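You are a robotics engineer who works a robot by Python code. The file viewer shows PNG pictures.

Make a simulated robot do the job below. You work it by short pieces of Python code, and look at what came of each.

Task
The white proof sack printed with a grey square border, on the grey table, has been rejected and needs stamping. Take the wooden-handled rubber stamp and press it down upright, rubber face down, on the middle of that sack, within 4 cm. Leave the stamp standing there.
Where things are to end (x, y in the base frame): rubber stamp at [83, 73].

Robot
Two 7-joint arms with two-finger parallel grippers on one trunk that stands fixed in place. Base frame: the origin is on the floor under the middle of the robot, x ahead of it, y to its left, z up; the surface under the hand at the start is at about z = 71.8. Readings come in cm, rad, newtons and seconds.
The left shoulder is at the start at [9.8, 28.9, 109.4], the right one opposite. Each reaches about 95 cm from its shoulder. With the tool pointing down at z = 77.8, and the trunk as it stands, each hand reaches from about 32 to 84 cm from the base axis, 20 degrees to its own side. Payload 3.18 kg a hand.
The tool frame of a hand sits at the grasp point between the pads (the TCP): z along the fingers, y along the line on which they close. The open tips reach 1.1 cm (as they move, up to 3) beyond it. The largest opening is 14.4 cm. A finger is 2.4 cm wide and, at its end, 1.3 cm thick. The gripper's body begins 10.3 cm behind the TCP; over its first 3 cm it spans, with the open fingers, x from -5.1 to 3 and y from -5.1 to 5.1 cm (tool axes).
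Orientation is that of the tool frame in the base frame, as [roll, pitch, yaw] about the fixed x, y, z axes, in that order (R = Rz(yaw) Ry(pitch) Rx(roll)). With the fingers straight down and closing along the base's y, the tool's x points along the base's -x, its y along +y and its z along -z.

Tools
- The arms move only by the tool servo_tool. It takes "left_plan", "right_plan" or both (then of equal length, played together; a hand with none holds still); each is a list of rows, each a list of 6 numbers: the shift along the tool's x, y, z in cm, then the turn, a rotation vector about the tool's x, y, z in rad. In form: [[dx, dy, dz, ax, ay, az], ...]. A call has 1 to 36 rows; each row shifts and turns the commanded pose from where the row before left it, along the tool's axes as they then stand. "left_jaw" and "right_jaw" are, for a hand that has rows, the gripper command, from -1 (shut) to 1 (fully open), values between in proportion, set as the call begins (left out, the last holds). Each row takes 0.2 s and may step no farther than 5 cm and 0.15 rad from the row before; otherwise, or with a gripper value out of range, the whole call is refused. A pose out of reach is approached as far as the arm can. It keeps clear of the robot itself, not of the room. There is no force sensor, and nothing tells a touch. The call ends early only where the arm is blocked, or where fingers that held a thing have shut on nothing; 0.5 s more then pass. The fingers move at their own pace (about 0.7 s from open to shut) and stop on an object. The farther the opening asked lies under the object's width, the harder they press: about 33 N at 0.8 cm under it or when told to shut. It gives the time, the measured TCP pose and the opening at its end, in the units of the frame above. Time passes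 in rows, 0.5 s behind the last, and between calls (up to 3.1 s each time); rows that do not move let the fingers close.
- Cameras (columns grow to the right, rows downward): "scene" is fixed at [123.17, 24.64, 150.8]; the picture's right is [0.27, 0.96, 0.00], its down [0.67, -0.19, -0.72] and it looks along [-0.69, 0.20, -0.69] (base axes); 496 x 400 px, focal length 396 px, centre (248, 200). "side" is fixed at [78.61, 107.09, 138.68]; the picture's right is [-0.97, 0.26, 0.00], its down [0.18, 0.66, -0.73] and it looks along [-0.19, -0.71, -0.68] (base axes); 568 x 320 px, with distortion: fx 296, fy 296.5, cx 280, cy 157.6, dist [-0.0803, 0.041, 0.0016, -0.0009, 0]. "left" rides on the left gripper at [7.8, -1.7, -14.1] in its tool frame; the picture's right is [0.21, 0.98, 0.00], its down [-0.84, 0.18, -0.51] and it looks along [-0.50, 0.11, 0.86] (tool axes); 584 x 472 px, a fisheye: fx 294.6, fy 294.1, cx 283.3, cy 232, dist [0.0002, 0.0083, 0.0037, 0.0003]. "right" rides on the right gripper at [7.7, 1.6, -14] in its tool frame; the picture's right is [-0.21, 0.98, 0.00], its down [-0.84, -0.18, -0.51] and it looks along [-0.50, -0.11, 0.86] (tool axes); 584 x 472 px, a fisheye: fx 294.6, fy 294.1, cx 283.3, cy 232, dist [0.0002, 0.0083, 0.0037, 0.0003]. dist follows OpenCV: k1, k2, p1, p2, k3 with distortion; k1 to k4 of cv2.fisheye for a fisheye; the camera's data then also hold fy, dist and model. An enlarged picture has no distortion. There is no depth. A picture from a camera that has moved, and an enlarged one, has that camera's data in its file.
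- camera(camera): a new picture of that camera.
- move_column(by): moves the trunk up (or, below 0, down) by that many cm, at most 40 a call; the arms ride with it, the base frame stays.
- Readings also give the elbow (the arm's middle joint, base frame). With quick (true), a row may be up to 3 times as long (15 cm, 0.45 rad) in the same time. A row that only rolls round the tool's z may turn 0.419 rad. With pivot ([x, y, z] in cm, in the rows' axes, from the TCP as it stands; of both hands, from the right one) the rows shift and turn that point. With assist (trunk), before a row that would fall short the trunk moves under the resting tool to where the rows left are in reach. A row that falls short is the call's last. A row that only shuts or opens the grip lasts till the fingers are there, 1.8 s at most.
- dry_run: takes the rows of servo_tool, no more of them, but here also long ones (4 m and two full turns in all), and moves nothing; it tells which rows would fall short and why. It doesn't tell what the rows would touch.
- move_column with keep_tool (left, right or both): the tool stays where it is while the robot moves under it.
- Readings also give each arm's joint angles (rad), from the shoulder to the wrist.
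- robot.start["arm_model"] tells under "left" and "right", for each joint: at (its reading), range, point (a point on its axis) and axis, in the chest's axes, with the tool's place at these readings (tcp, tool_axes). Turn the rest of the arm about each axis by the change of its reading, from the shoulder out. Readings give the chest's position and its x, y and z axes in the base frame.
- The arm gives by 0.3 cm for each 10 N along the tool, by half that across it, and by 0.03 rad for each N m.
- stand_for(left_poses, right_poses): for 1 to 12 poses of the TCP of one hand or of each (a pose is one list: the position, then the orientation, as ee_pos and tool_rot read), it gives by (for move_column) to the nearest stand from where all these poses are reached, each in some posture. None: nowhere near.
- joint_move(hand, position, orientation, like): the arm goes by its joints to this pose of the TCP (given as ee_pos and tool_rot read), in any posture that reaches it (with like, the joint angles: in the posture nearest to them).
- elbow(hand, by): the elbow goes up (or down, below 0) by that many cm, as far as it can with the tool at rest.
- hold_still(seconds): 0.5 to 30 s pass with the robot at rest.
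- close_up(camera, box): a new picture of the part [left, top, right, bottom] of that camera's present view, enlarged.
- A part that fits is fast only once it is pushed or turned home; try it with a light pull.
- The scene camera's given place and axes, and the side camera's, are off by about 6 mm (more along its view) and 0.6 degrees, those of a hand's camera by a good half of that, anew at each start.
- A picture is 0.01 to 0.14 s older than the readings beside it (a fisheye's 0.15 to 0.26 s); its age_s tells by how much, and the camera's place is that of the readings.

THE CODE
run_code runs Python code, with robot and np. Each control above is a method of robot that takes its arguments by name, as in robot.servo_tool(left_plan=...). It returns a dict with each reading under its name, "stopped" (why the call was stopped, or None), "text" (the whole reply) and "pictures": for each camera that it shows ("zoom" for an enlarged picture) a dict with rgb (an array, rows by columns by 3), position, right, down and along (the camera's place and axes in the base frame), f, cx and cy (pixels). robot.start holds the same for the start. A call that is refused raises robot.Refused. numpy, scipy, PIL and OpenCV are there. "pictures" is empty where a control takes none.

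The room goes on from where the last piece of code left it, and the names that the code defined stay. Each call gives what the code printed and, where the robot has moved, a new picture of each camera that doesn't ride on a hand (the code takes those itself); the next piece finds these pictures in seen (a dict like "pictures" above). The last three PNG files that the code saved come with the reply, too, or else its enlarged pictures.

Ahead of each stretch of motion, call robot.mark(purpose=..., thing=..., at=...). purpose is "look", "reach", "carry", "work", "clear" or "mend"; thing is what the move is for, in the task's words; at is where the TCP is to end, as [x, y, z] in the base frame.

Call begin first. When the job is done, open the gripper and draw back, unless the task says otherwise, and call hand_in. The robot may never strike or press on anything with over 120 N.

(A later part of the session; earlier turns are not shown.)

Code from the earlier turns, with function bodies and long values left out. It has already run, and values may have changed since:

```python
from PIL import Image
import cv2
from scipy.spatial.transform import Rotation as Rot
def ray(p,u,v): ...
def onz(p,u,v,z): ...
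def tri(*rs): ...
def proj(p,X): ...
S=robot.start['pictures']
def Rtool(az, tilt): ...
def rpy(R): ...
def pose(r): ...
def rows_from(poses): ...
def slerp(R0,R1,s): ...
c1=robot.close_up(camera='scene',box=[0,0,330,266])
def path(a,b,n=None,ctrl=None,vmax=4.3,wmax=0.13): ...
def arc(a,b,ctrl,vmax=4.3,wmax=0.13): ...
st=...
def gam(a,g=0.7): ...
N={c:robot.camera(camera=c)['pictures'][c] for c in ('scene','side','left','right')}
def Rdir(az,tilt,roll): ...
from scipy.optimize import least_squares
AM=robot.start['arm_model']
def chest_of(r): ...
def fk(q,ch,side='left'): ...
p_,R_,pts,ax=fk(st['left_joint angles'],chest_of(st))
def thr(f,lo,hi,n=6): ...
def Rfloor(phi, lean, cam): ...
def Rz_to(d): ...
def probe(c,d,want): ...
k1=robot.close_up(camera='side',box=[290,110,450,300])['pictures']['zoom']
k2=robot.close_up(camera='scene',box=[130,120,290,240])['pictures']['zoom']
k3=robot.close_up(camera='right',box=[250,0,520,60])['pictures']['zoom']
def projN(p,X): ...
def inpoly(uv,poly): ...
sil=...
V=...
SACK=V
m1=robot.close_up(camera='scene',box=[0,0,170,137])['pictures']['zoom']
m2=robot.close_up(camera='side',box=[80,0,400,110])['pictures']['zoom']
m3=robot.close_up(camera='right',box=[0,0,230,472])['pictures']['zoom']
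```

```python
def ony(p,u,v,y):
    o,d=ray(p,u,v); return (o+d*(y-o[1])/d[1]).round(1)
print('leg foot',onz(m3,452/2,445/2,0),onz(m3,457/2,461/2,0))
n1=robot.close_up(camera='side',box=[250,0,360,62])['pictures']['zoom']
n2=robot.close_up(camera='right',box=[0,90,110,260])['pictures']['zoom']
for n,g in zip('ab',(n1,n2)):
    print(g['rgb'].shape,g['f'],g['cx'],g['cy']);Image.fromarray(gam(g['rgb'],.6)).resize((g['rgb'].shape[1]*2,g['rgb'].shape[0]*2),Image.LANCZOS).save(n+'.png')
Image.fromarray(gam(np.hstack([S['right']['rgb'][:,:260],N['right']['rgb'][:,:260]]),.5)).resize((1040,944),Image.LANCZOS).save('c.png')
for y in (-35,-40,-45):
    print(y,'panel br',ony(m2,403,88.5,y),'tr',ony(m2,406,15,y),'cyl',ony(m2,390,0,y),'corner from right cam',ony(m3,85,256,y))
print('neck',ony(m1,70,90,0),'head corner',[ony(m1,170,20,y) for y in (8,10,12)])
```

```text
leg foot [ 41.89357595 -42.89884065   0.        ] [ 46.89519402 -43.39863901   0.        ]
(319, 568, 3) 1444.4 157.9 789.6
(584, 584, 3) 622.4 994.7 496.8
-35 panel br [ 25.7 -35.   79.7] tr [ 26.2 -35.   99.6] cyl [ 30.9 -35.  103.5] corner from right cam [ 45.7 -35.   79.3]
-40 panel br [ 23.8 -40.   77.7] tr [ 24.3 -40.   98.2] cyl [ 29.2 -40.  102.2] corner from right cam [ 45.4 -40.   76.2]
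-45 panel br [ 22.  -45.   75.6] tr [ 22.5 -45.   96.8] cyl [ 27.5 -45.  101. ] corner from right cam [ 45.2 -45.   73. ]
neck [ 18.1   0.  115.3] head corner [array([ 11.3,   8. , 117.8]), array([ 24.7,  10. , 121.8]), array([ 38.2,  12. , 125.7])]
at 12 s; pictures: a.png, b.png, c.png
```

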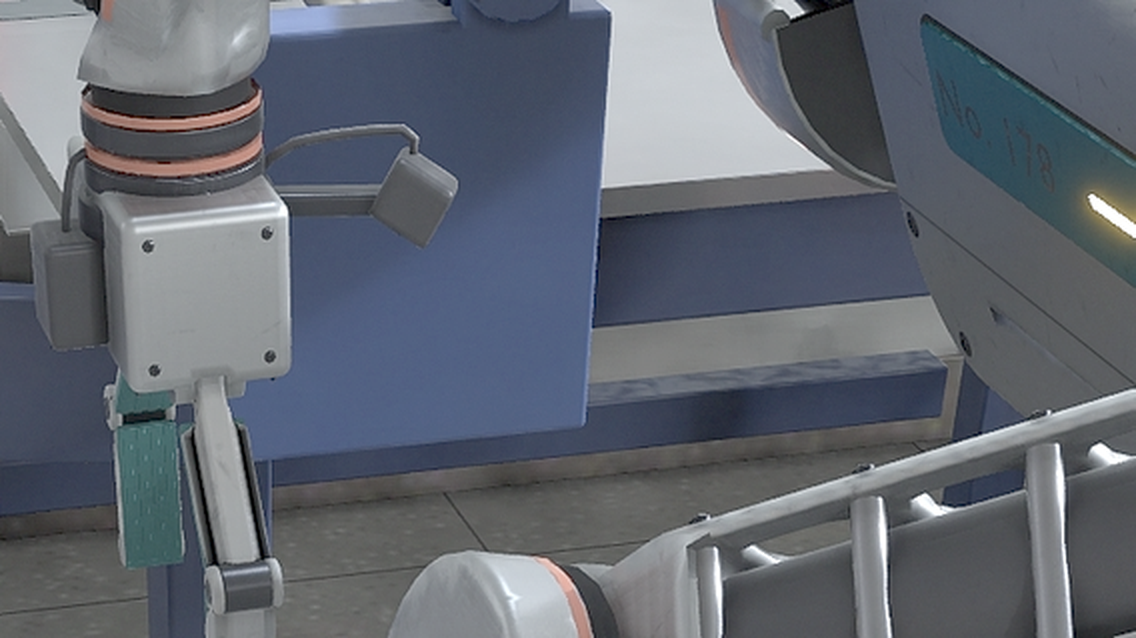

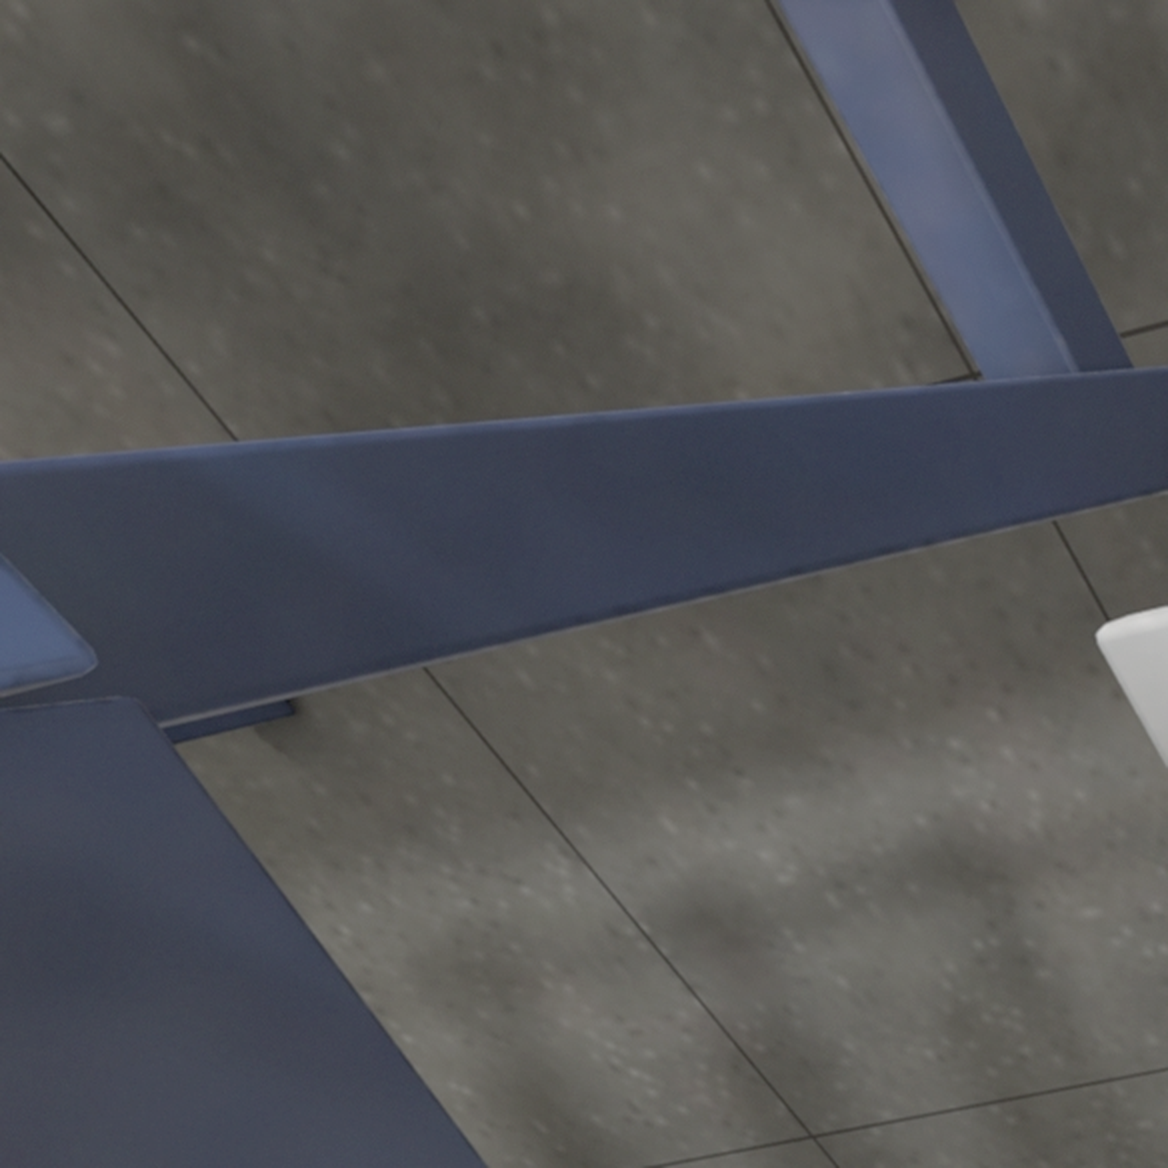

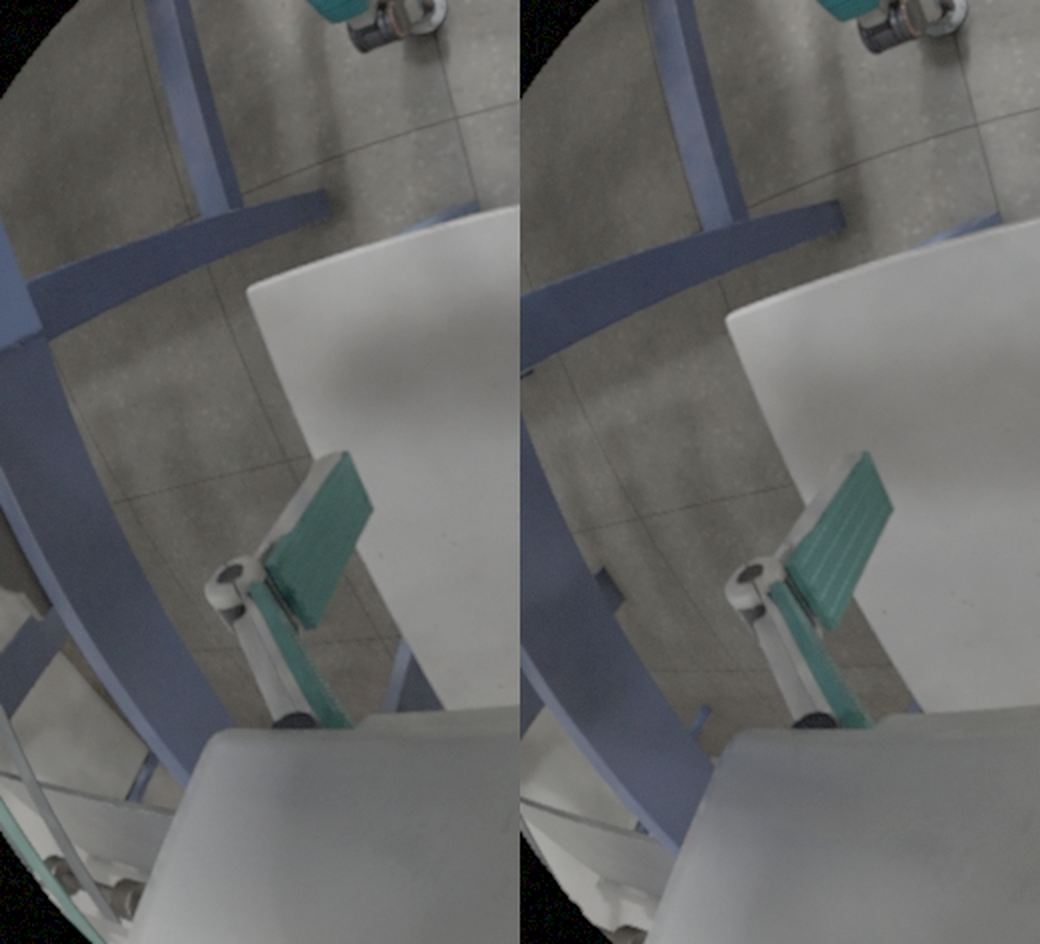

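```python
print('corner',tri(ray(n2,48.5,332.5),ray(S['right'],21,166)))
o,d1=ray(n1,587/2,425/2);_,d2=ray(n1,250/2,459/2);nn=np.cross(d1,d2)
for oo,dd in (ray(n2,48.5,332.5),ray(S['right'],21,166)):
    print((oo+dd*((o-oo)@nn)/(dd@nn)).round(1))
for y in (-36,-38,-40,-42): print(y,'br',ony(n1,587/2,425/2,y),'b2',ony(n1,125,459/2,y),'tr',ony(n1,610/2,6,y),'t2',ony(n1,136,20,y),'cyl',ony(n1,515/2,11,y),ony(n1,470/2,0,y),ony(n1,562/2,0,y))
_,_,ptsR,axR=fk(st['right_joint angles'],chest_of(st),'right');print(ptsR.round(1),axR.round(2))
o1=robot.close_up(camera='scene',box=[100,0,320,180])['pictures']['zoom']
o2=robot.close_up(camera='side',box=[270,0,500,130])['pictures']['zoom']
o3=robot.close_up(camera='side',box=[220,0,380,4])['pictures']['zoom']
for n,g in zip('abc',(o1,o2,o3)):
    im=np.array(Image.fromarray(gam(g['rgb'],.6)).resize((g['rgb'].shape[1]*2,g['rgb'].shape[0]*2),Image.LANCZOS))
    for X in list(pts)+list(ptsR):
        u,v=2*proj(g,X);cv2.circle(im,(int(u),int(v)),4,(255,0,0),-1)
        cv2.circle(im,(int(u),int(v)),int(2*g['f']*6/((X-g['position'])@g['along'])),(255,255,0),1)
    Image.fromarray(im).save(n+'.png')
```

```text
corner (array([ 45.76, -35.02,  79.31]), [0.13, 0.13])
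[ 45.8 -31.6  81.4]
[ 45.9 -33.3  80.8]
-36 br [ 25.3 -36.   79.5] b2 [ 43.5 -36.   79.6] tr [ 25.5 -36.   99.2] t2 [ 42.1 -36.   99.1] cyl [ 30.2 -36.   99.1] [ 32.5 -36.  100.2] [ 27.9 -36.   99.9]
-38 br [ 24.5 -38.   78.7] b2 [ 43.  -38.   78.8] tr [ 24.7 -38.   98.6] t2 [ 41.6 -38.   98.6] cyl [ 29.5 -38.   98.5] [ 31.8 -38.   99.6] [ 27.2 -38.   99.3]
-40 br [ 23.8 -40.   77.8] b2 [ 42.5 -40.   78. ] tr [ 24.  -40.   98.1] t2 [ 41.1 -40.   98. ] cyl [ 28.9 -40.   98. ] [ 31.2 -40.   99.1] [ 26.5 -40.   98.8]
-42 br [ 23. -42.  77.] b2 [ 42.  -42.   77.1] tr [ 23.2 -42.   97.5] t2 [ 40.6 -42.   97.5] cyl [ 28.2 -42.   97.4] [ 30.6 -42.   98.6] [ 25.8 -42.   98.2]
[[ 12.7 -21.4 104.5]
 [ 12.7 -28.7 104.5]
 [ 22.7 -30.3 108.5]
 [ 46.7 -30.8 117.6]
 [ 51.4 -20.6 117.4]
 [ 55.2   1.7 114.4]
 [ 55.1   1.7 108.9]] [[ 0.   -1.    0.  ]
 [ 0.37 -0.   -0.93]
 [ 0.92 -0.14  0.37]
 [-0.34  0.18  0.92]
 [ 0.17  0.98 -0.13]
 [-0.67  0.56 -0.49]
 [-0.02 -0.01 -1.  ]]
at 12 s; pictures: a.png, b.png, c.png
```

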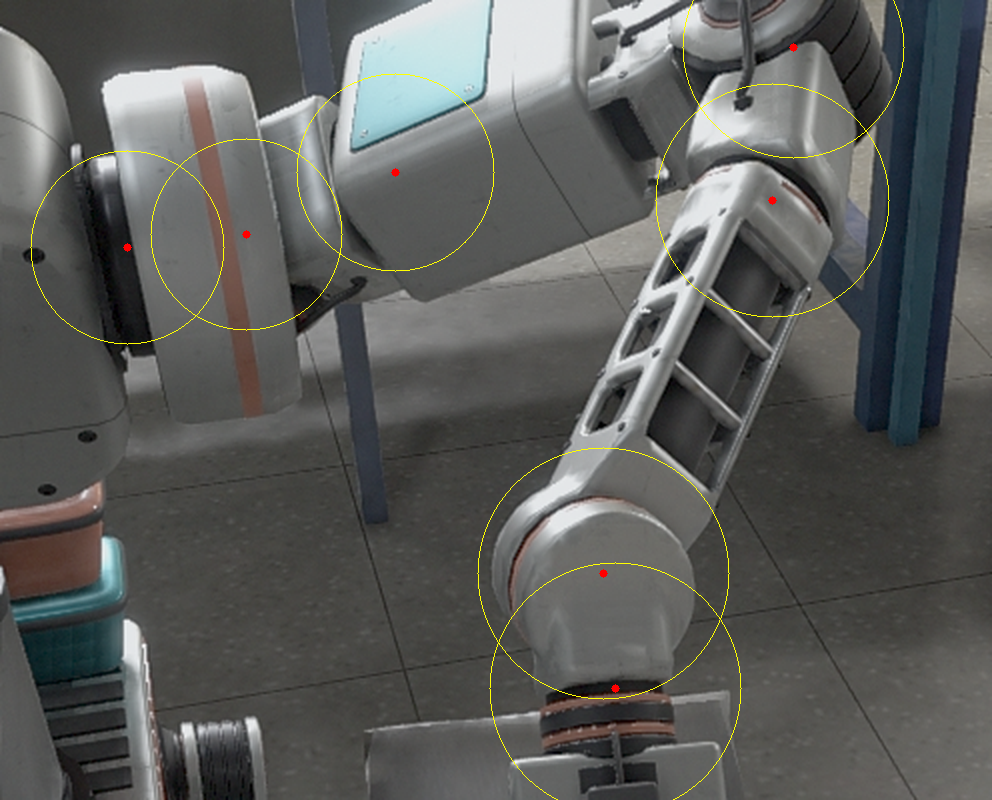

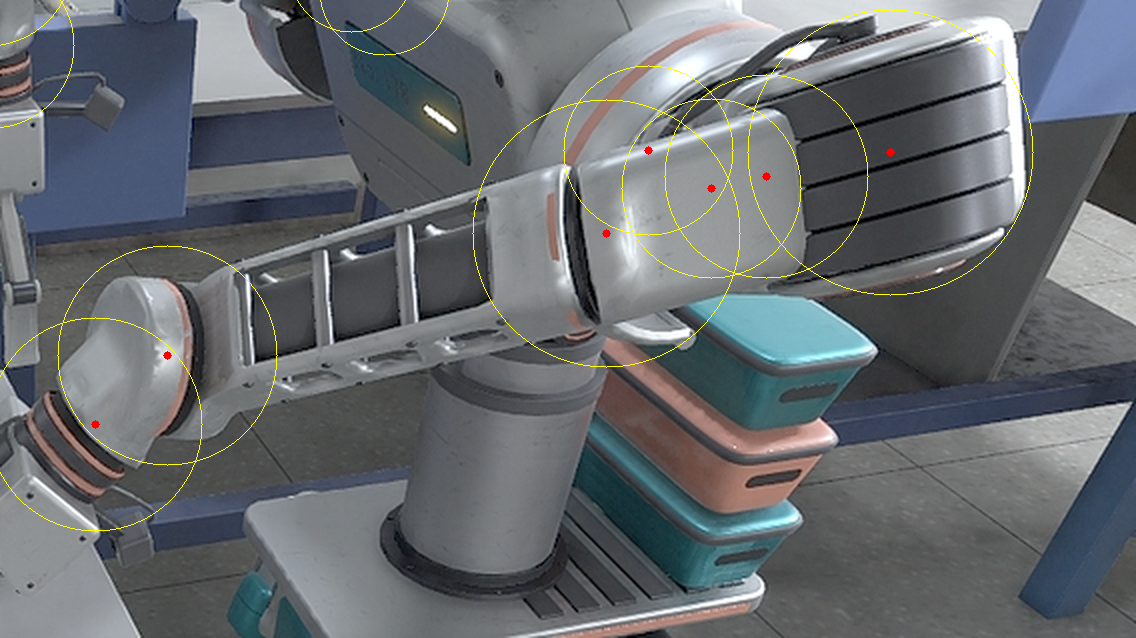

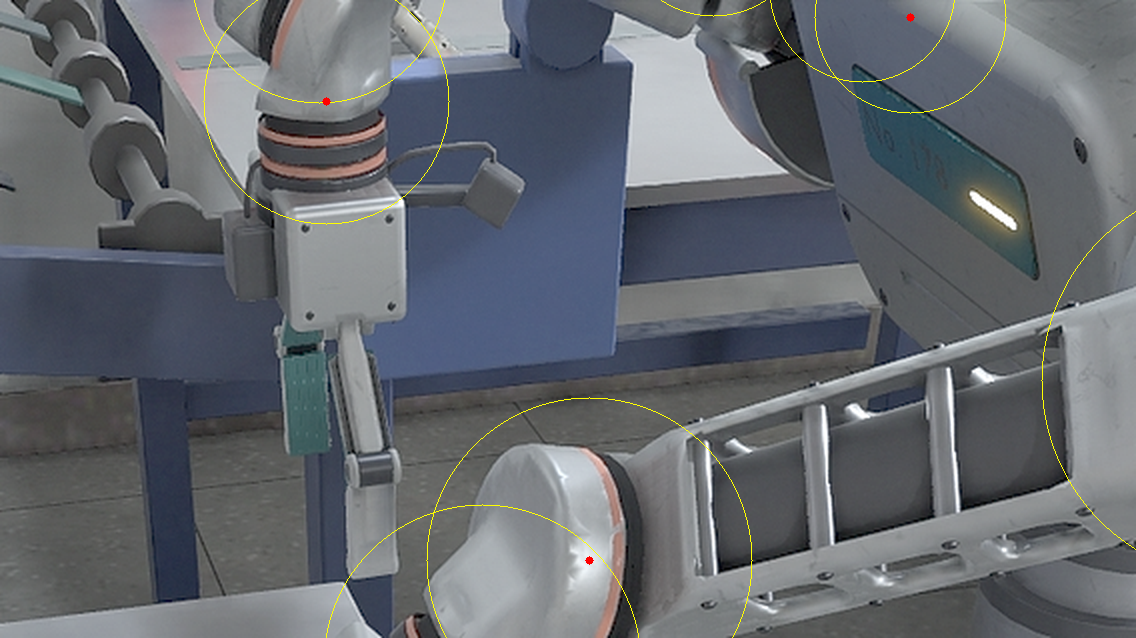

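```python
def show(g,n,marks=(),s=2,gm=.6):
    im=np.array(Image.fromarray(gam(g['rgb'],gm)).resize((g['rgb'].shape[1]*s,g['rgb'].shape[0]*s),Image.LANCZOS))
    for X in marks:
        u,v=s*proj(g,X);cv2.circle(im,(int(round(u)),int(round(v))),3,(255,0,0),-1)
    Image.fromarray(im).save(n+'.png')
w1=robot.close_up(camera='side',box=[280,0,350,39])['pictures']['zoom'];show(w1,'a')
pr=np.array(st['right_ee_pos']);Rr=Rot.from_euler('xyz',st['right_tool_rot']).as_matrix()
w2=robot.close_up(camera='side',box=[225,25,315,76])['pictures']['zoom'];show(w2,'b',[pr+Rr@[dx,sy*7.2,1.1] for dx in (-1.2,1.2) for sy in (-1,1)]+[pr+Rr@[dx,5.1,-10.3] for dx in (-3,3)])
Image.fromarray(gam(S['right']['rgb'][130:200,0:70],.5)).resize((840,840),Image.BICUBIC).save('c.png')
```

```text
at 12 s; pictures: a.png, b.png, c.png
```

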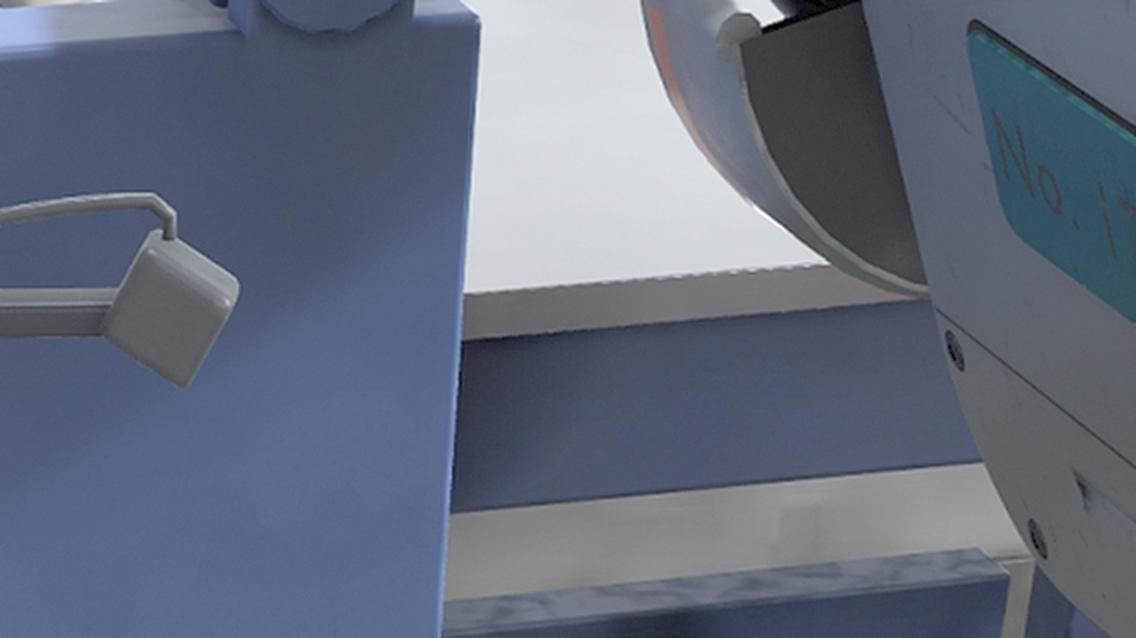

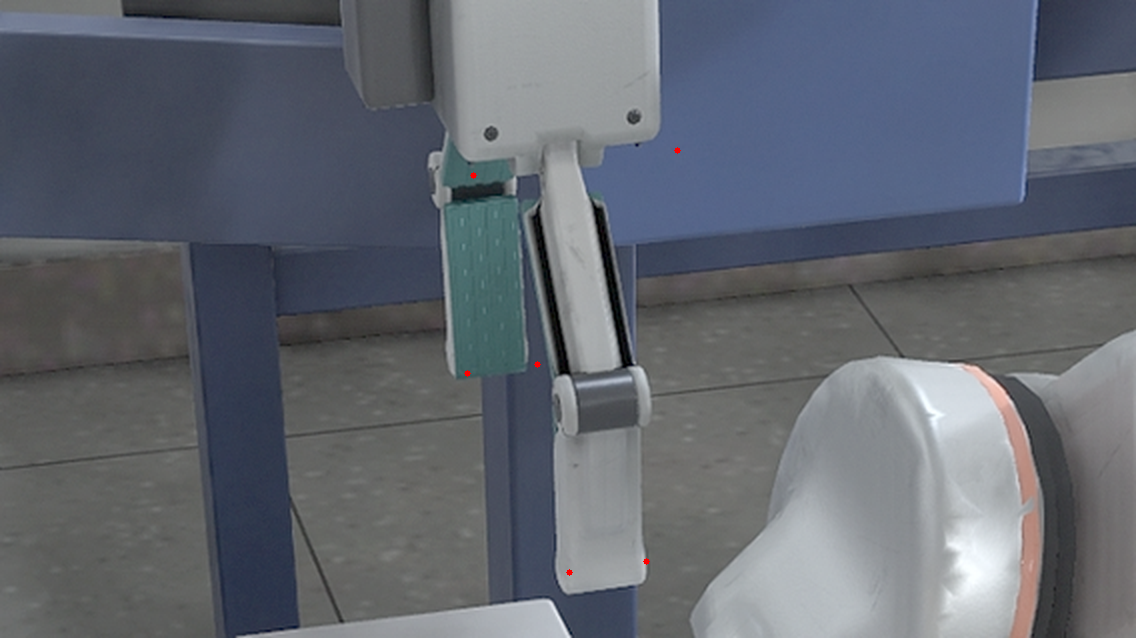

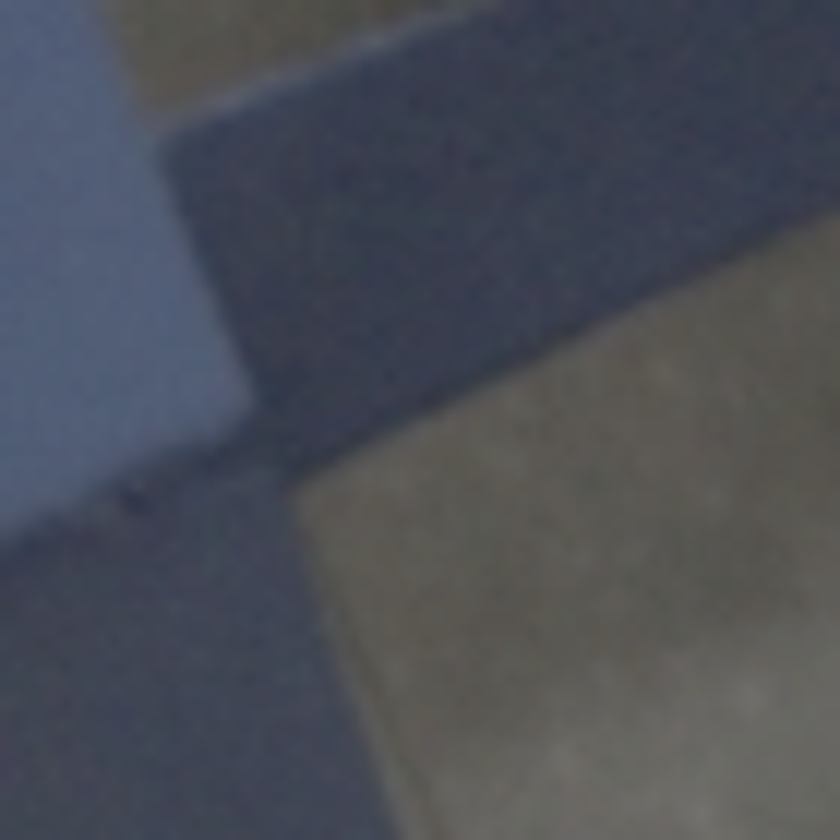

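```python
for uv in ((20.75,163.8),(20.25,163.8),(21.25,164.3)):
    print(tri(ray(n2,48.5,332.5),ray(S['right'],*uv)))
print('beam/leg',tri(ray(n2,81,362),ray(S['right'],23.8,170.5)))
print('leg on y=-43',ony(n2,0,231,-43),ony(n2,580,184,-43),ony(n2,81,362,-43),ony(n2,583,246,-43))
print('leg side',[ (y,ony(w2,637/2,300/2,y),ony(w2,512/2,450/2,y)) for y in (-38,-40,-43)])
print('table corner',tri(ray(w2,552/2,600/2),ray(n2,1097/2,632/2)),onz(w2,552/2,600/2,71.8),onz(n2,1097/2,632/2,71.8), onz(S['right'],124,145.5,71.8))
print('table leg',onz(m3,541/2,462/2,0))
# older side picture: the right shoulder before the trunk moved
Image.fromarray(gam(S['side']['rgb'][0:70,240:400],.6)).resize((1120,490),Image.BICUBIC).save('a.png')
show(c1['pictures']['zoom'],'b')
x1=robot.close_up(camera='scene',box=[115,0,225,100])['pictures']['zoom'];show(x1,'c',[pts[1]+k*ax[1] for k in (-8,-6,-4,0,4,6,8)]+[pts[2]])
print(ax.round(2),2*x1['f']/((pts[1]-x1['position'])@x1['along']))
```

```text
(array([ 45.62, -34.64,  79.53]), [0.02, 0.02])
(array([ 45.58, -35.17,  79.19]), [0.04, 0.04])
(array([ 45.68, -34.28,  79.76]), [0.02, 0.02])
beam/leg (array([ 46.79, -35.08,  79.13]), [0.1, 0.1])
leg on y=-43 [ 40.8 -43.   72.8] [ 41.1 -43.   27.7] [ 46.8 -43.   74.1] [ 47.  -43.   32.4]
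leg side [(-38, array([ 41.8, -38. ,  76.2]), array([ 47.5, -38. ,  70.2])), (-40, array([ 41.3, -40. ,  75.4]), array([ 47. , -40. ,  69.3])), (-43, array([ 40.6, -43. ,  74.1]), array([ 46.4, -43. ,  67.9]))]
table corner (array([ 49.79, -20.61,  72.08]), [0.03, 0.03]) [ 49.68711763 -21.16939445  71.8       ] [ 49.79046656 -20.80299448  71.8       ] [ 49.86615164 -20.95806716  71.8       ]
table leg [ 53.38075461 -14.68230845   0.        ]
[[ 0.   -1.    0.  ]
 [ 0.73 -0.   -0.68]
 [-0.38 -0.83 -0.4 ]
 [-0.15  0.48 -0.86]
 [-0.69  0.58  0.44]
 [-0.97 -0.1  -0.24]
 [-0.7   0.09  0.71]] 28.862380148094978
at 12 s; pictures: a.png, b.png, c.png
```

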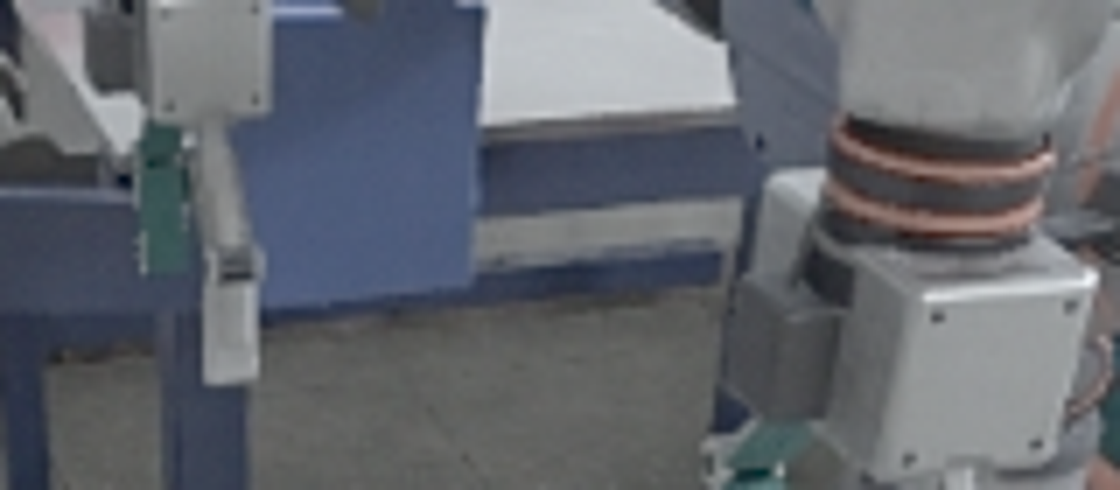

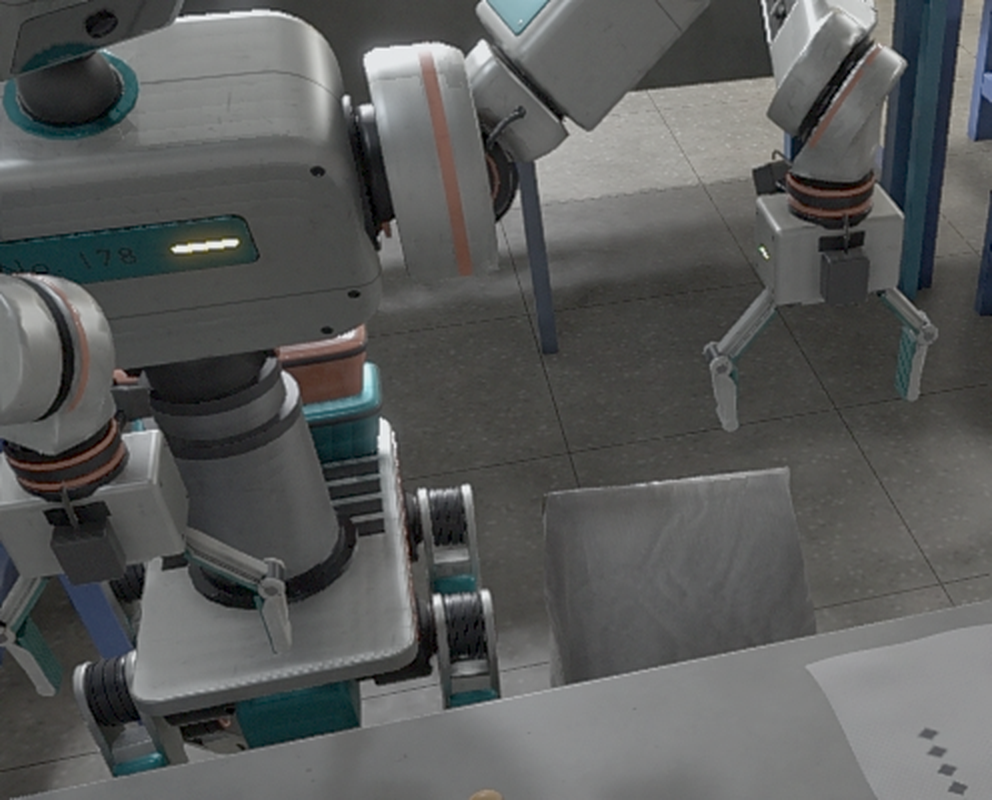

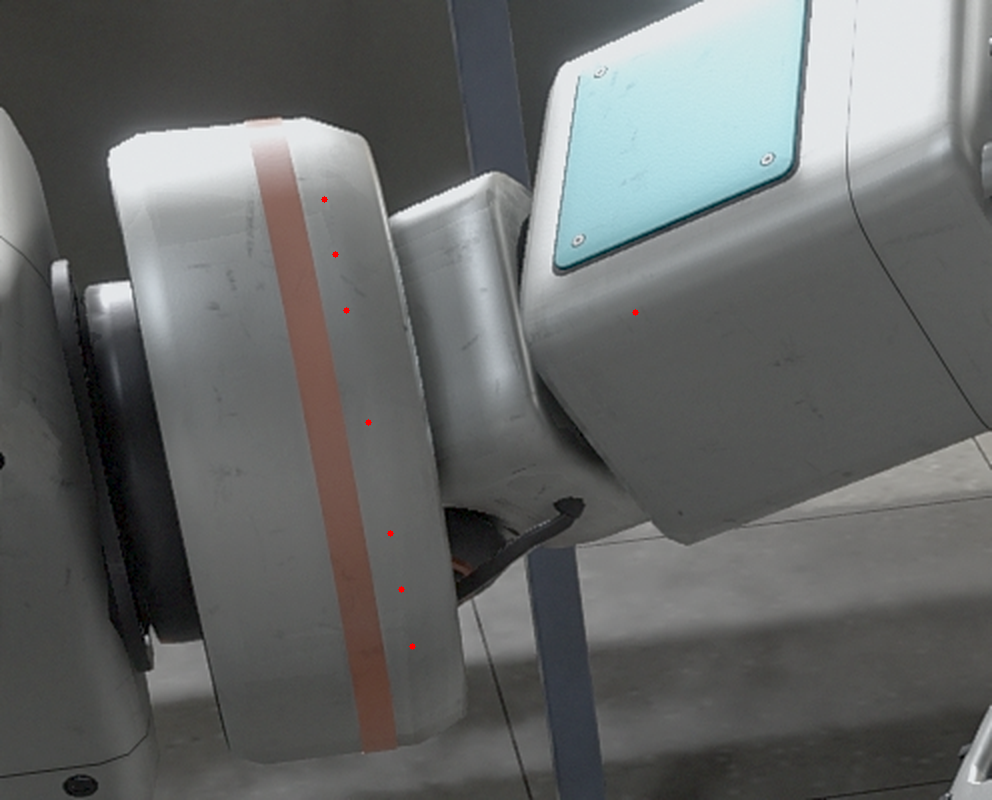

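```python
print('pillar',onz(S['left'],413,85,0),onz(S['left'],420,33,0),onz(k3,1107/2,420/2,0))
from scipy.spatial import cKDTree
def rod(a,t):
    K=np.array([[0,-a[2],a[1]],[a[2],0,-a[0]],[-a[1],a[0],0]]);return np.eye(3)+np.sin(t)*K+(1-np.cos(t))*K@K
MM={s:dict(a=np.array(AM[s]['axis'])/np.linalg.norm(AM[s]['axis'],axis=1)[:,None],c=np.array(AM[s]['point']),at=np.array(AM[s]['at']),tcp=np.array(AM[s]['tcp']),T=Rot.from_matrix(np.array(AM[s]['tool_axes']).T).as_matrix()) for s in AM}
def fk(q,ch,side='left'):
    m=MM[side];t,R=ch;pts=np.zeros((7,3));ax=np.zeros((7,3))
    for i in range(7):
        a=m['a'][i];c=m['c'][i];pts[i]=R@c+t;ax[i]=R@a
        Ri=rod(a,q[i]-m['at'][i]);t=R@(c-Ri@c)+t;R=R@Ri
    return R@m['tcp']+t,R@m['T'],pts,ax
LIM=np.array(AM['left']['range'])
def chest_at(d):  # d cm lower than now
    pit=0.389+0.0335*d; sh=np.array([12.7+0.65*d,0.12,104.45-1.093*d]);R=rod(np.array([0,1.,0]),pit)
    return sh-2*R[:,0],R
SK=SACK[SACK[:,0]<=21+(68-SACK[:,2])*0.6];KT=cKDTree(SK)
def boxd(P,lo,hi):
    d=np.maximum(np.array(lo)-P,P-np.array(hi));return np.linalg.norm(np.maximum(d,0),axis=1)+np.minimum(d.max(1),0)
def spheres(q,ch,side='left',gap=8):
    p,R,pt,ax=fk(q,ch,side);u=(pt[2]-pt[1])/np.linalg.norm(pt[2]-pt[1]);L=[]
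    for s in (14,19,24): L.append((pt[1]+s*u,8,'upper'))
    L.append((pt[1]+30*u,6.5,'upper'));L.append((pt[3],7,'elbow'))
    for s in (.25,.45,.65,.82): L.append((pt[3]+s*(pt[5]-pt[3]),5.3,'fore'))
    L.append((pt[5],5.8,'wrist'));L.append((pt[6],4,'flange'))
    cy=-1.7 if side=='left' else 1.7
    for x,r,n in [([0,2.7,-12.5],4,'body'),([0,-2.7,-12.5],4,'body'),([0,2.7,-15],4,'body'),([0,-2.7,-15],4,'body'),([-3.5,0,-13],2.7,'body'),([8.4,cy,-15.2],2.5,'cam')]+[([0,sy*(gap/2+.9),z],1.7,'finger') for sy in (-1,1) for z in (-6.5,-3,1.5)]:
        L.append((p+R@x,r,n))
    return np.array([l[0] for l in L]),np.array([l[1] for l in L]),[l[2] for l in L]
BOX=dict(table=([49,-21,68],[116,95,72]),apron=([52,-17,58],[113,90,70]),plat=([-28,-16,0],[25.5,16,56]),hips=([-25,-24,0],[14,24,55]),knee=([10,-23,0],[30,23,34]),panel=([25.5,-45,79],[46,-34.5,100]),roller=([27.3,-130,99],[34,-33.8,106]),beam=([46,-45,78],[110,-34.5,92]),bed=([-70,-130,0],[47,-43,89]),pillar=([-10,96,0],[32,130,200]))
def clear(q,ch,side='left',gap=8,full=False,other=None):
    P,r,nm=spheres(q,ch,side,gap);D={k:boxd(P,*b)-r for k,b in BOX.items()}
    D['sack']=KT.query(P)[0]-r
    Pl=(P-ch[0])@ch[1]
    D['chest']=boxd(Pl,[-10,-20,-14],[11,20,11])-r;D['chest'][:3]=50
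    D['head']=boxd(Pl,[-10,-11,15],[14,11,40])-r
    if other is not None: D['arm2']=(np.linalg.norm(P[:,None]-other[0][None],axis=2)-other[1][None]).min(1)-r
    if full: return D
    k=min(D,key=lambda k:D[k].min());return round(float(D[k].min()),1),k,nm[int(D[k].argmin())]
def ik(p,R,ch,q0,side='left',w=None,extra=None):
    w=np.ones(7)*0.02 if w is None else np.array(w)
    def f(q):
        a,B,pt,_=fk(q,ch,side)
        return np.r_[a-p,30*Rot.from_matrix(B@R.T).as_rotvec(),w*(q-q0),extra(q,pt) if extra else []]
    s=least_squares(f,np.clip(q0,LIM[:,0]+.031,LIM[:,1]-.031),bounds=(LIM[:,0]+.03,LIM[:,1]-.03))
    return s.x,float(np.linalg.norm(s.fun[:6]))
np.set_printoptions(precision=2,suppress=True,linewidth=200)
rng=np.random.default_rng(0)
Rf=Rfloor(27,3,1)
for d,z in ((13,3.5),(13,8),(0,22)):
  for q3 in (-2.4,-2.1,-1.7):
    sols={}
    for k in range(10):
        q,e=ik(np.array([43.5,15.8,z]),Rf,chest_at(d),np.r_[1.2,.1,q3,.6,rng.uniform(-2.8,2.8,3)],w=[0,0,3,0,0,0,0])
        if e<.05 and abs(q[2]-q3)<.02: sols[tuple(q.round(1))]=q
    for q in sols.values(): print(d,z,q,fk(q,chest_at(d))[2][3],clear(q,chest_at(d)))
print('place')
sols={}
for k in range(20):
    q,e=ik(np.array([82,72.4,74.8]),Rdir(30,63,180),chest_at(0),np.r_[1.8,1.0,-1.8,.9,rng.uniform(-2.8,2.8,3)],w=[0,0,3,0,0,0,0])
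    if e<.05: sols[tuple(q.round(1))]=q
for q in sols.values(): print(q,fk(q,chest_at(0))[2][3],clear(q,chest_at(0)))
```

```text
pillar [ 2.62701636e+01  1.02290128e+02 -1.42108547e-14] [ 4.45762738 99.26773749  0.        ] [2.64330171e+01 1.00480108e+02 1.42108547e-14]
13 3.5 [ 1.39  0.21 -2.4   0.71  0.83  0.22 -0.1 ] [38.54 34.41 58.58] (3.5, 'sack', 'elbow')
13 3.5 [ 1.31  0.27 -2.1   0.71 -0.    0.17  0.49] [36.5  36.08 57.86] (1.2, 'sack', 'elbow')
13 3.5 [ 1.19  0.31 -1.7   0.71 -1.07  0.25  1.17] [33.33 37.16 56.79] (-2.0, 'sack', 'elbow')
13 3.5 [ 1.19  0.31 -1.7   0.71  2.19 -0.25 -1.84] [33.34 37.17 56.79] (-1.9, 'sack', 'elbow')
13 8 [ 1.53  0.33 -2.4   1.06  1.88  0.15 -1.14] [42.2  38.76 62.03] (2.0, 'table', 'elbow')
13 8 [ 1.53  0.33 -2.4   1.06 -1.19 -0.15  2.08] [42.2  38.76 62.03] (2.0, 'table', 'elbow')
13 8 [ 1.41  0.42 -2.1   1.06  0.71 -0.05 -0.12] [38.88 41.32 60.78] (3.5, 'sack', 'fore')
13 8 [ 1.23  0.48 -1.7   1.06  1.31 -0.25 -0.94] [34.   42.91 59.01] (-0.3, 'sack', 'fore')
0 22 [ 1.12  0.23 -2.4   0.79  0.3   0.22  0.48] [35.01 35.38 76.24] (6.2, 'knee', 'body')
0 22 [ 1.12  0.23 -2.4   0.79 -2.73 -0.22 -2.55] [35.02 35.37 76.24] (6.2, 'knee', 'body')
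0 22 [ 1.03  0.3  -2.1   0.79  2.67 -0.23 -1.93] [32.82 37.26 75.1 ] (5.4, 'sack', 'fore')
0 22 [ 1.03  0.3  -2.1   0.79 -0.58  0.23  1.1 ] [32.81 37.26 75.1 ] (5.4, 'sack', 'fore')
0 22 [ 0.89  0.35 -1.7   0.79 -1.33  0.37  1.44] [29.42 38.48 73.39] (3.0, 'sack', 'elbow')
0 22 [ 0.89  0.35 -1.7   0.79  1.99 -0.37 -1.52] [29.42 38.49 73.4 ] (3.0, 'sack', 'elbow')
place
[ 1.75  1.09 -1.8   1.15  0.46 -0.61 -1.38] [31.72 59.8  99.64] (0.4, 'table', 'finger')
at 12 s; pictures: none, as the robot has not moved
```

```python
def upper_pts(q,ch,side):
    p,R,pt,ax=fk(q,ch,side);u=(pt[2]-pt[1])/np.linalg.norm(pt[2]-pt[1]);a=ax[3];b=np.cross(u,a);P=[]
    g=np.linspace(-1,1,7);sq=[(i,j) for i in g for j in g if max(abs(i),abs(j))>.99]
    for s in np.linspace(10.9,27,12):
        P+=[pt[1]+s*u+5.9*(i*a+j*b) for i,j in sq]
    a=ax[1];b=np.cross(u,a)
    for s in (5,7.5,10): P+=[pt[1]+s*u+5*(i*a+j*b) for i,j in sq]
    for s in (-6.5,-3,0,3,6.5): P+=[pt[1]+s*a+4.8*(np.cos(t)*u+np.sin(t)*b) for t in np.linspace(0,6.28,24)]
    return np.array(P)
def clearR(q,ch):
    P=upper_pts(q,ch,'right');o={k:round(float(boxd(P,*BOX[k]).min()),1) for k in ('panel','roller','table')}
    Pl=(P-ch[0])@ch[1];o['head']=round(float(boxd(Pl,[-10,-11,15],[14,11,40]).min()),1)
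    D=clear(q,ch,'right',14.4,True);o['rest']=min((round(float(v[3:].min()),1),k) for k,v in D.items())
    return o
qr0=np.array(st['right_joint angles']);ch0=chest_of(st)
print('now',clearR(qr0,ch0))
qr1=np.array([2.52,-0.17,-1.6,1.0,-1.7,1.85,-2.279])
qr2=np.array([2.2,-0.3,-0.1,0.45,-2.6,1.6,-2.279])
for a,b in ((qr0,qr1),(qr1,qr2)):
    for s in np.linspace(0,1,6):
        q=a+s*(b-a);f=fk(q,ch0,'right');print(round(s,1),f[0],f[1][:,2],f[2][3],clearR(q,ch0))
def ride(q,side,d0,d1,keep=False):
    p,R,_,_=fk(q,chest_at(d0),side);out=[]
    for d in np.linspace(d0,d1,14)[1:]:
        q,e=ik(p-[0,0,0 if keep else d-d0],R,chest_at(d),q,side,w=np.ones(7)*.3);out.append((d,q,e))
    return out
for keep in (False,True):
  for d,q,e in ride(qr2,'right',0,13,keep)[::3]:
    f=fk(q,chest_at(d),'right');print(d,q,round(e,2),f[0],f[2][3],clearR(q,chest_at(d)))
# does least-change IK match what the first trunk move did?
for side,q1 in (('left',[0.531,2.258,-0.223,1.979,2.665,-1.569,0.649]),('right',[2.34,0.141,-1.754,1.6,-1.707,1.747,-2.281])):
    f=fk(np.array(q1),ch0,side);print(ik(f[0],f[1],ch0,MM[side]['at'],side,w=np.ones(7)*.3)[0],q1)
```

```text
now {'panel': 3.7, 'roller': -0.7, 'table': 37.3, 'head': 13.0, 'rest': (5.0, 'roller')}
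0.0 [54.66  1.55 89.29] [-0.02 -0.01 -1.  ] [ 46.73 -30.76 117.61] {'panel': 3.7, 'roller': -0.7, 'table': 37.3, 'head': 13.0, 'rest': (5.0, 'roller')}
0.2 [56.78  4.45 92.7 ] [ 0.02  0.03 -1.  ] [ 46.26 -28.48 118.9 ] {'panel': 4.1, 'roller': -0.3, 'table': 37.9, 'head': 12.3, 'rest': (6.0, 'roller')}
0.4 [58.41  7.25 96.22] [ 0.06  0.07 -1.  ] [ 45.61 -26.2  120.12] {'panel': 4.5, 'roller': 0.0, 'table': 38.6, 'head': 11.5, 'rest': (7.2, 'roller')}
0.6 [59.55  9.93 99.75] [ 0.1   0.1  -0.99] [ 44.79 -23.94 121.25] {'panel': 5.0, 'roller': 0.4, 'table': 39.3, 'head': 10.2, 'rest': (8.5, 'roller')}
0.8 [ 60.25  12.48 103.24] [ 0.13  0.14 -0.98] [ 43.82 -21.69 122.26] {'panel': 5.5, 'roller': 0.7, 'table': 40.0, 'head': 8.7, 'rest': (7.7, 'head')}
1.0 [ 60.54  14.88 106.61] [ 0.15  0.19 -0.97] [ 42.69 -19.48 123.16] {'panel': 6.0, 'roller': 1.4, 'table': 40.7, 'head': 7.3, 'rest': (5.2, 'head')}
0.0 [ 60.54  14.88 106.61] [ 0.15  0.19 -0.97] [ 42.69 -19.48 123.16] {'panel': 6.0, 'roller': 1.4, 'table': 40.7, 'head': 7.3, 'rest': (5.2, 'head')}
0.2 [ 61.74  19.58 114.39] [ 0.21  0.43 -0.88] [ 43.18 -18.68 121.91] {'panel': 5.2, 'roller': 3.0, 'table': 39.5, 'head': 7.4, 'rest': (5.4, 'head')}
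0.4 [ 64.35  20.99 121.52] [ 0.24  0.63 -0.74] [ 43.71 -18.14 120.62] {'panel': 5.3, 'roller': 3.4, 'table': 36.9, 'head': 6.0, 'rest': (5.8, 'head')}
0.6 [ 68.54  19.77 126.25] [ 0.26  0.76 -0.59] [ 44.3  -17.83 119.2 ] {'panel': 5.0, 'roller': 2.4, 'table': 35.1, 'head': 4.7, 'rest': (6.6, 'head')}
0.8 [ 73.75  17.23 127.33] [ 0.27  0.84 -0.47] [ 44.96 -17.7  117.59] {'panel': 4.8, 'roller': 1.0, 'table': 34.1, 'head': 4.4, 'rest': (7.6, 'head')}
1.0 [ 78.79  14.88 124.46] [ 0.28  0.88 -0.39] [ 45.65 -17.67 115.72] {'panel': 3.6, 'roller': 2.5, 'table': 33.9, 'head': 5.0, 'rest': (7.8, 'head')}
1.0 [ 2.19 -0.3  -0.12  0.54 -2.62  1.63 -2.24] 0.0 [ 78.8   14.86 123.48] [ 46.75 -17.75 113.29] {'panel': 2.8, 'roller': 2.1, 'table': 31.6, 'head': 5.0, 'rest': (8.0, 'head')}
4.0 [ 2.22 -0.29 -0.16  0.73 -2.65  1.7  -2.17] 0.0 [ 78.8   14.86 120.48] [ 49.43 -17.92 107.4 ] {'panel': 2.4, 'roller': 2.0, 'table': 25.8, 'head': 4.9, 'rest': (7.9, 'head')}
7.0 [ 2.27 -0.28 -0.18  0.87 -2.68  1.76 -2.11] 0.0 [ 78.8   14.86 117.48] [ 51.74 -18.05 102.39] {'panel': 2.2, 'roller': 2.5, 'table': 20.8, 'head': 4.7, 'rest': (7.4, 'head')}
10.0 [ 2.33 -0.28 -0.2   0.99 -2.71  1.8  -2.06] 0.0 [ 78.8   14.86 114.48] [ 53.9  -18.14  97.82] {'panel': 2.1, 'roller': 2.3, 'table': 16.2, 'head': 4.3, 'rest': (4.3, 'head')}
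13.0 [ 2.4  -0.27 -0.22  1.08 -2.73  1.84 -2.01] 0.0 [ 78.8   14.86 111.48] [ 55.98 -18.19  93.55] {'panel': 1.9, 'roller': 4.0, 'table': 11.8, 'head': 3.8, 'rest': (0.4, 'head')}
1.0 [ 2.25 -0.3  -0.1   0.46 -2.6   1.62 -2.26] 0.0 [ 78.8   14.86 124.48] [ 46.18 -17.69 115.  ] {'panel': 3.1, 'roller': 2.2, 'table': 32.9, 'head': 4.7, 'rest': (7.2, 'head')}
4.0 [ 2.4  -0.3  -0.11  0.48 -2.61  1.66 -2.22] 0.0 [ 78.8   14.86 124.48] [ 47.51 -17.71 113.35] {'panel': 2.8, 'roller': 2.1, 'table': 30.3, 'head': 3.7, 'rest': (4.5, 'head')}
7.0 [ 2.57 -0.3  -0.1   0.46 -2.61  1.68 -2.2 ] 0.0 [ 78.8   14.86 124.48] [ 48.44 -17.7  112.3 ] {'panel': 2.5, 'roller': 2.4, 'table': 28.2, 'head': 3.7, 'rest': (1.0, 'head')}
10.0 [ 2.76 -0.3  -0.09  0.37 -2.6   1.69 -2.19] 0.0 [ 78.8   14.86 124.48] [ 48.72 -17.65 111.98] {'panel': 2.0, 'roller': 2.7, 'table': 26.3, 'head': 3.7, 'rest': (-0.9, 'head')}
13.0 [ 2.94 -0.31 -0.04  0.34 -2.65  1.71 -2.17] 0.34 [ 78.62  14.78 124.3 ] [ 49.23 -17.55 110.77] {'panel': 1.1, 'roller': 2.9, 'table': 23.9, 'head': 3.8, 'rest': (-0.4, 'head')}
[ 0.56  2.18 -0.18  1.98  2.64 -1.67  0.74] [0.531, 2.258, -0.223, 1.979, 2.665, -1.569, 0.649]
[ 2.31  0.15 -1.72  1.6  -1.75  1.79 -2.29] [2.34, 0.141, -1.754, 1.6, -1.707, 1.747, -2.281]
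at 12 s; pictures: none, as the robot has not moved
```

```python
qr1=np.array([2.62,-0.24,-1.45,0.8,-1.85,1.9,-2.279])
best=None
for q5 in np.linspace(-2.7,0,10):
    q=np.array([2.08,-0.33,-0.1,0.45,q5,1.0,-2.279]);f=fk(q,ch0,'right');print(round(q5,2),f[0],f[1][:,2])
qr2=np.array([2.08,-0.33,-0.1,0.45,-2.6,0.8,-2.279])
def seg(a,b,ch,side):
    P=np.array([fk(a+s*(b-a),ch,side)[0] for s in np.linspace(0,1,21)]);d=P[-1]-P[0];d/=np.linalg.norm(d)
    return 'off line %.1f sink %.1f'%(np.linalg.norm(np.cross(P-P[0],d),axis=1).max(),min(P[0,2],P[-1,2])-P[:,2].min())
for a,b in ((qr0,qr1),(qr1,qr2)):
    print(seg(a,b,ch0,'right'))
    for s in np.linspace(0,1,6):
        q=a+s*(b-a);f=fk(q,ch0,'right');print(round(s,1),f[0],f[1][:,2],f[2][3],clearR(q,ch0))
for d,q,e in ride(qr2,'right',0,13)[::3]:
    f=fk(q,chest_at(d),'right');print(d,q,round(e,2),f[0],f[2][3],clearR(q,chest_at(d)))
```

```text
-2.7 [ 91.19  12.63 121.79] [ 0.67  0.71 -0.2 ]
-2.4 [ 87.72  15.88 124.87] [ 0.53  0.84 -0.08]
-2.1 [ 84.19  17.73 128.9 ] [0.39 0.92 0.08]
-1.8 [ 80.92  18.02 133.52] [0.26 0.93 0.27]
-1.5 [ 78.21  16.72 138.33] [0.16 0.88 0.46]
-1.2 [ 76.3   13.95 142.89] [0.08 0.76 0.64]
-0.9 [ 75.36   9.95 146.79] [0.04 0.61 0.79]
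-0.6 [ 75.47   5.08 149.69] [0.05 0.41 0.91]
-0.3 [ 76.62  -0.22 151.33] [0.09 0.2  0.98]
0.0 [ 78.72  -5.49 151.56] [ 0.18 -0.01  0.98]
off line 2.8 sink 0.0
0.0 [54.66  1.55 89.29] [-0.02 -0.01 -1.  ] [ 46.73 -30.76 117.61] {'panel': 3.7, 'roller': -0.7, 'table': 37.3, 'head': 13.0, 'rest': (5.0, 'roller')}
0.2 [58.09  5.48 95.03] [ 0.07  0.05 -1.  ] [ 45.92 -27.96 119.65] {'panel': 4.2, 'roller': -0.0, 'table': 38.4, 'head': 12.2, 'rest': (6.5, 'roller')}
0.4 [ 60.4    9.05 100.99] [ 0.16  0.11 -0.98] [ 44.79 -25.16 121.55] {'panel': 4.8, 'roller': 0.2, 'table': 39.6, 'head': 11.3, 'rest': (8.2, 'roller')}
0.6 [ 61.69  12.2  106.87] [ 0.23  0.17 -0.96] [ 43.38 -22.41 123.26] {'panel': 5.5, 'roller': 0.7, 'table': 40.7, 'head': 9.6, 'rest': (6.8, 'head')}
0.8 [ 62.1   14.92 112.42] [ 0.28  0.23 -0.93] [ 41.71 -19.7  124.75] {'panel': 6.3, 'roller': 1.8, 'table': 41.7, 'head': 7.7, 'rest': (4.0, 'head')}
1.0 [ 61.79  17.22 117.42] [ 0.32  0.28 -0.91] [ 39.81 -17.05 125.98] {'panel': 6.7, 'roller': 3.0, 'table': 42.0, 'head': 5.7, 'rest': (0.9, 'head')}
off line 11.3 sink 0.0
0.0 [ 61.79  17.22 117.42] [ 0.32  0.28 -0.91] [ 39.81 -17.05 125.98] {'panel': 6.7, 'roller': 3.0, 'table': 42.0, 'head': 5.7, 'rest': (0.9, 'head')}
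0.2 [ 65.41  21.62 122.41] [ 0.39  0.53 -0.75] [ 41.41 -16.64 123.54] {'panel': 6.2, 'roller': 3.9, 'table': 39.6, 'head': 5.2, 'rest': (2.3, 'head')}
0.4 [ 70.44  22.99 127.39] [ 0.44  0.71 -0.54] [ 42.89 -16.43 120.94] {'panel': 5.5, 'roller': 3.9, 'table': 36.8, 'head': 4.4, 'rest': (4.2, 'head')}
0.6 [ 77.12  21.29 130.52] [ 0.52  0.79 -0.33] [ 44.25 -16.39 118.13] {'panel': 5.1, 'roller': 2.3, 'table': 34.4, 'head': 4.0, 'rest': (6.2, 'head')}
0.8 [ 84.85  17.26 130.25] [ 0.61  0.78 -0.15] [ 45.45 -16.47 115.04] {'panel': 4.5, 'roller': 1.6, 'table': 32.4, 'head': 4.2, 'rest': (7.7, 'head')}
1.0 [ 92.45  12.07 125.85] [ 0.72  0.69 -0.04] [ 46.41 -16.64 111.65] {'panel': 3.3, 'roller': 3.0, 'table': 31.2, 'head': 5.1, 'rest': (8.7, 'head')}
1.0 [ 2.07 -0.32 -0.13  0.55 -2.65  0.84 -2.23] 0.0 [ 92.46  12.05 124.87] [ 47.39 -16.74 109.06] {'panel': 3.0, 'roller': 2.6, 'table': 28.9, 'head': 5.2, 'rest': (8.9, 'head')}
4.0 [ 2.09 -0.31 -0.18  0.75 -2.75  0.94 -2.13] 0.0 [ 92.46  12.05 121.87] [ 49.79 -17.01 102.86] {'panel': 2.6, 'roller': 2.6, 'table': 23.1, 'head': 5.2, 'rest': (8.5, 'panel')}
7.0 [ 2.13 -0.3  -0.21  0.89 -2.82  1.02 -2.07] 0.0 [ 92.46  12.05 118.87] [ 51.92 -17.21  97.62] {'panel': 2.3, 'roller': 2.8, 'table': 18.0, 'head': 4.9, 'rest': (8.3, 'panel')}
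10.0 [ 2.2  -0.27 -0.3   1.01 -2.83  1.07 -1.98] 0.0 [ 92.46  12.05 115.87] [ 54.2  -18.25  93.06] {'panel': 1.5, 'roller': 2.4, 'table': 13.0, 'head': 5.1, 'rest': (7.2, 'beam')}
13.0 [ 2.28 -0.22 -0.38  1.11 -2.83  1.1  -1.89] 0.0 [ 92.46  12.05 112.87] [ 56.52 -19.66  89.04] {'panel': 0.6, 'roller': 3.8, 'table': 8.3, 'head': 5.6, 'rest': (4.7, 'head')}
at 12 s; pictures: none, as the robot has not moved
```

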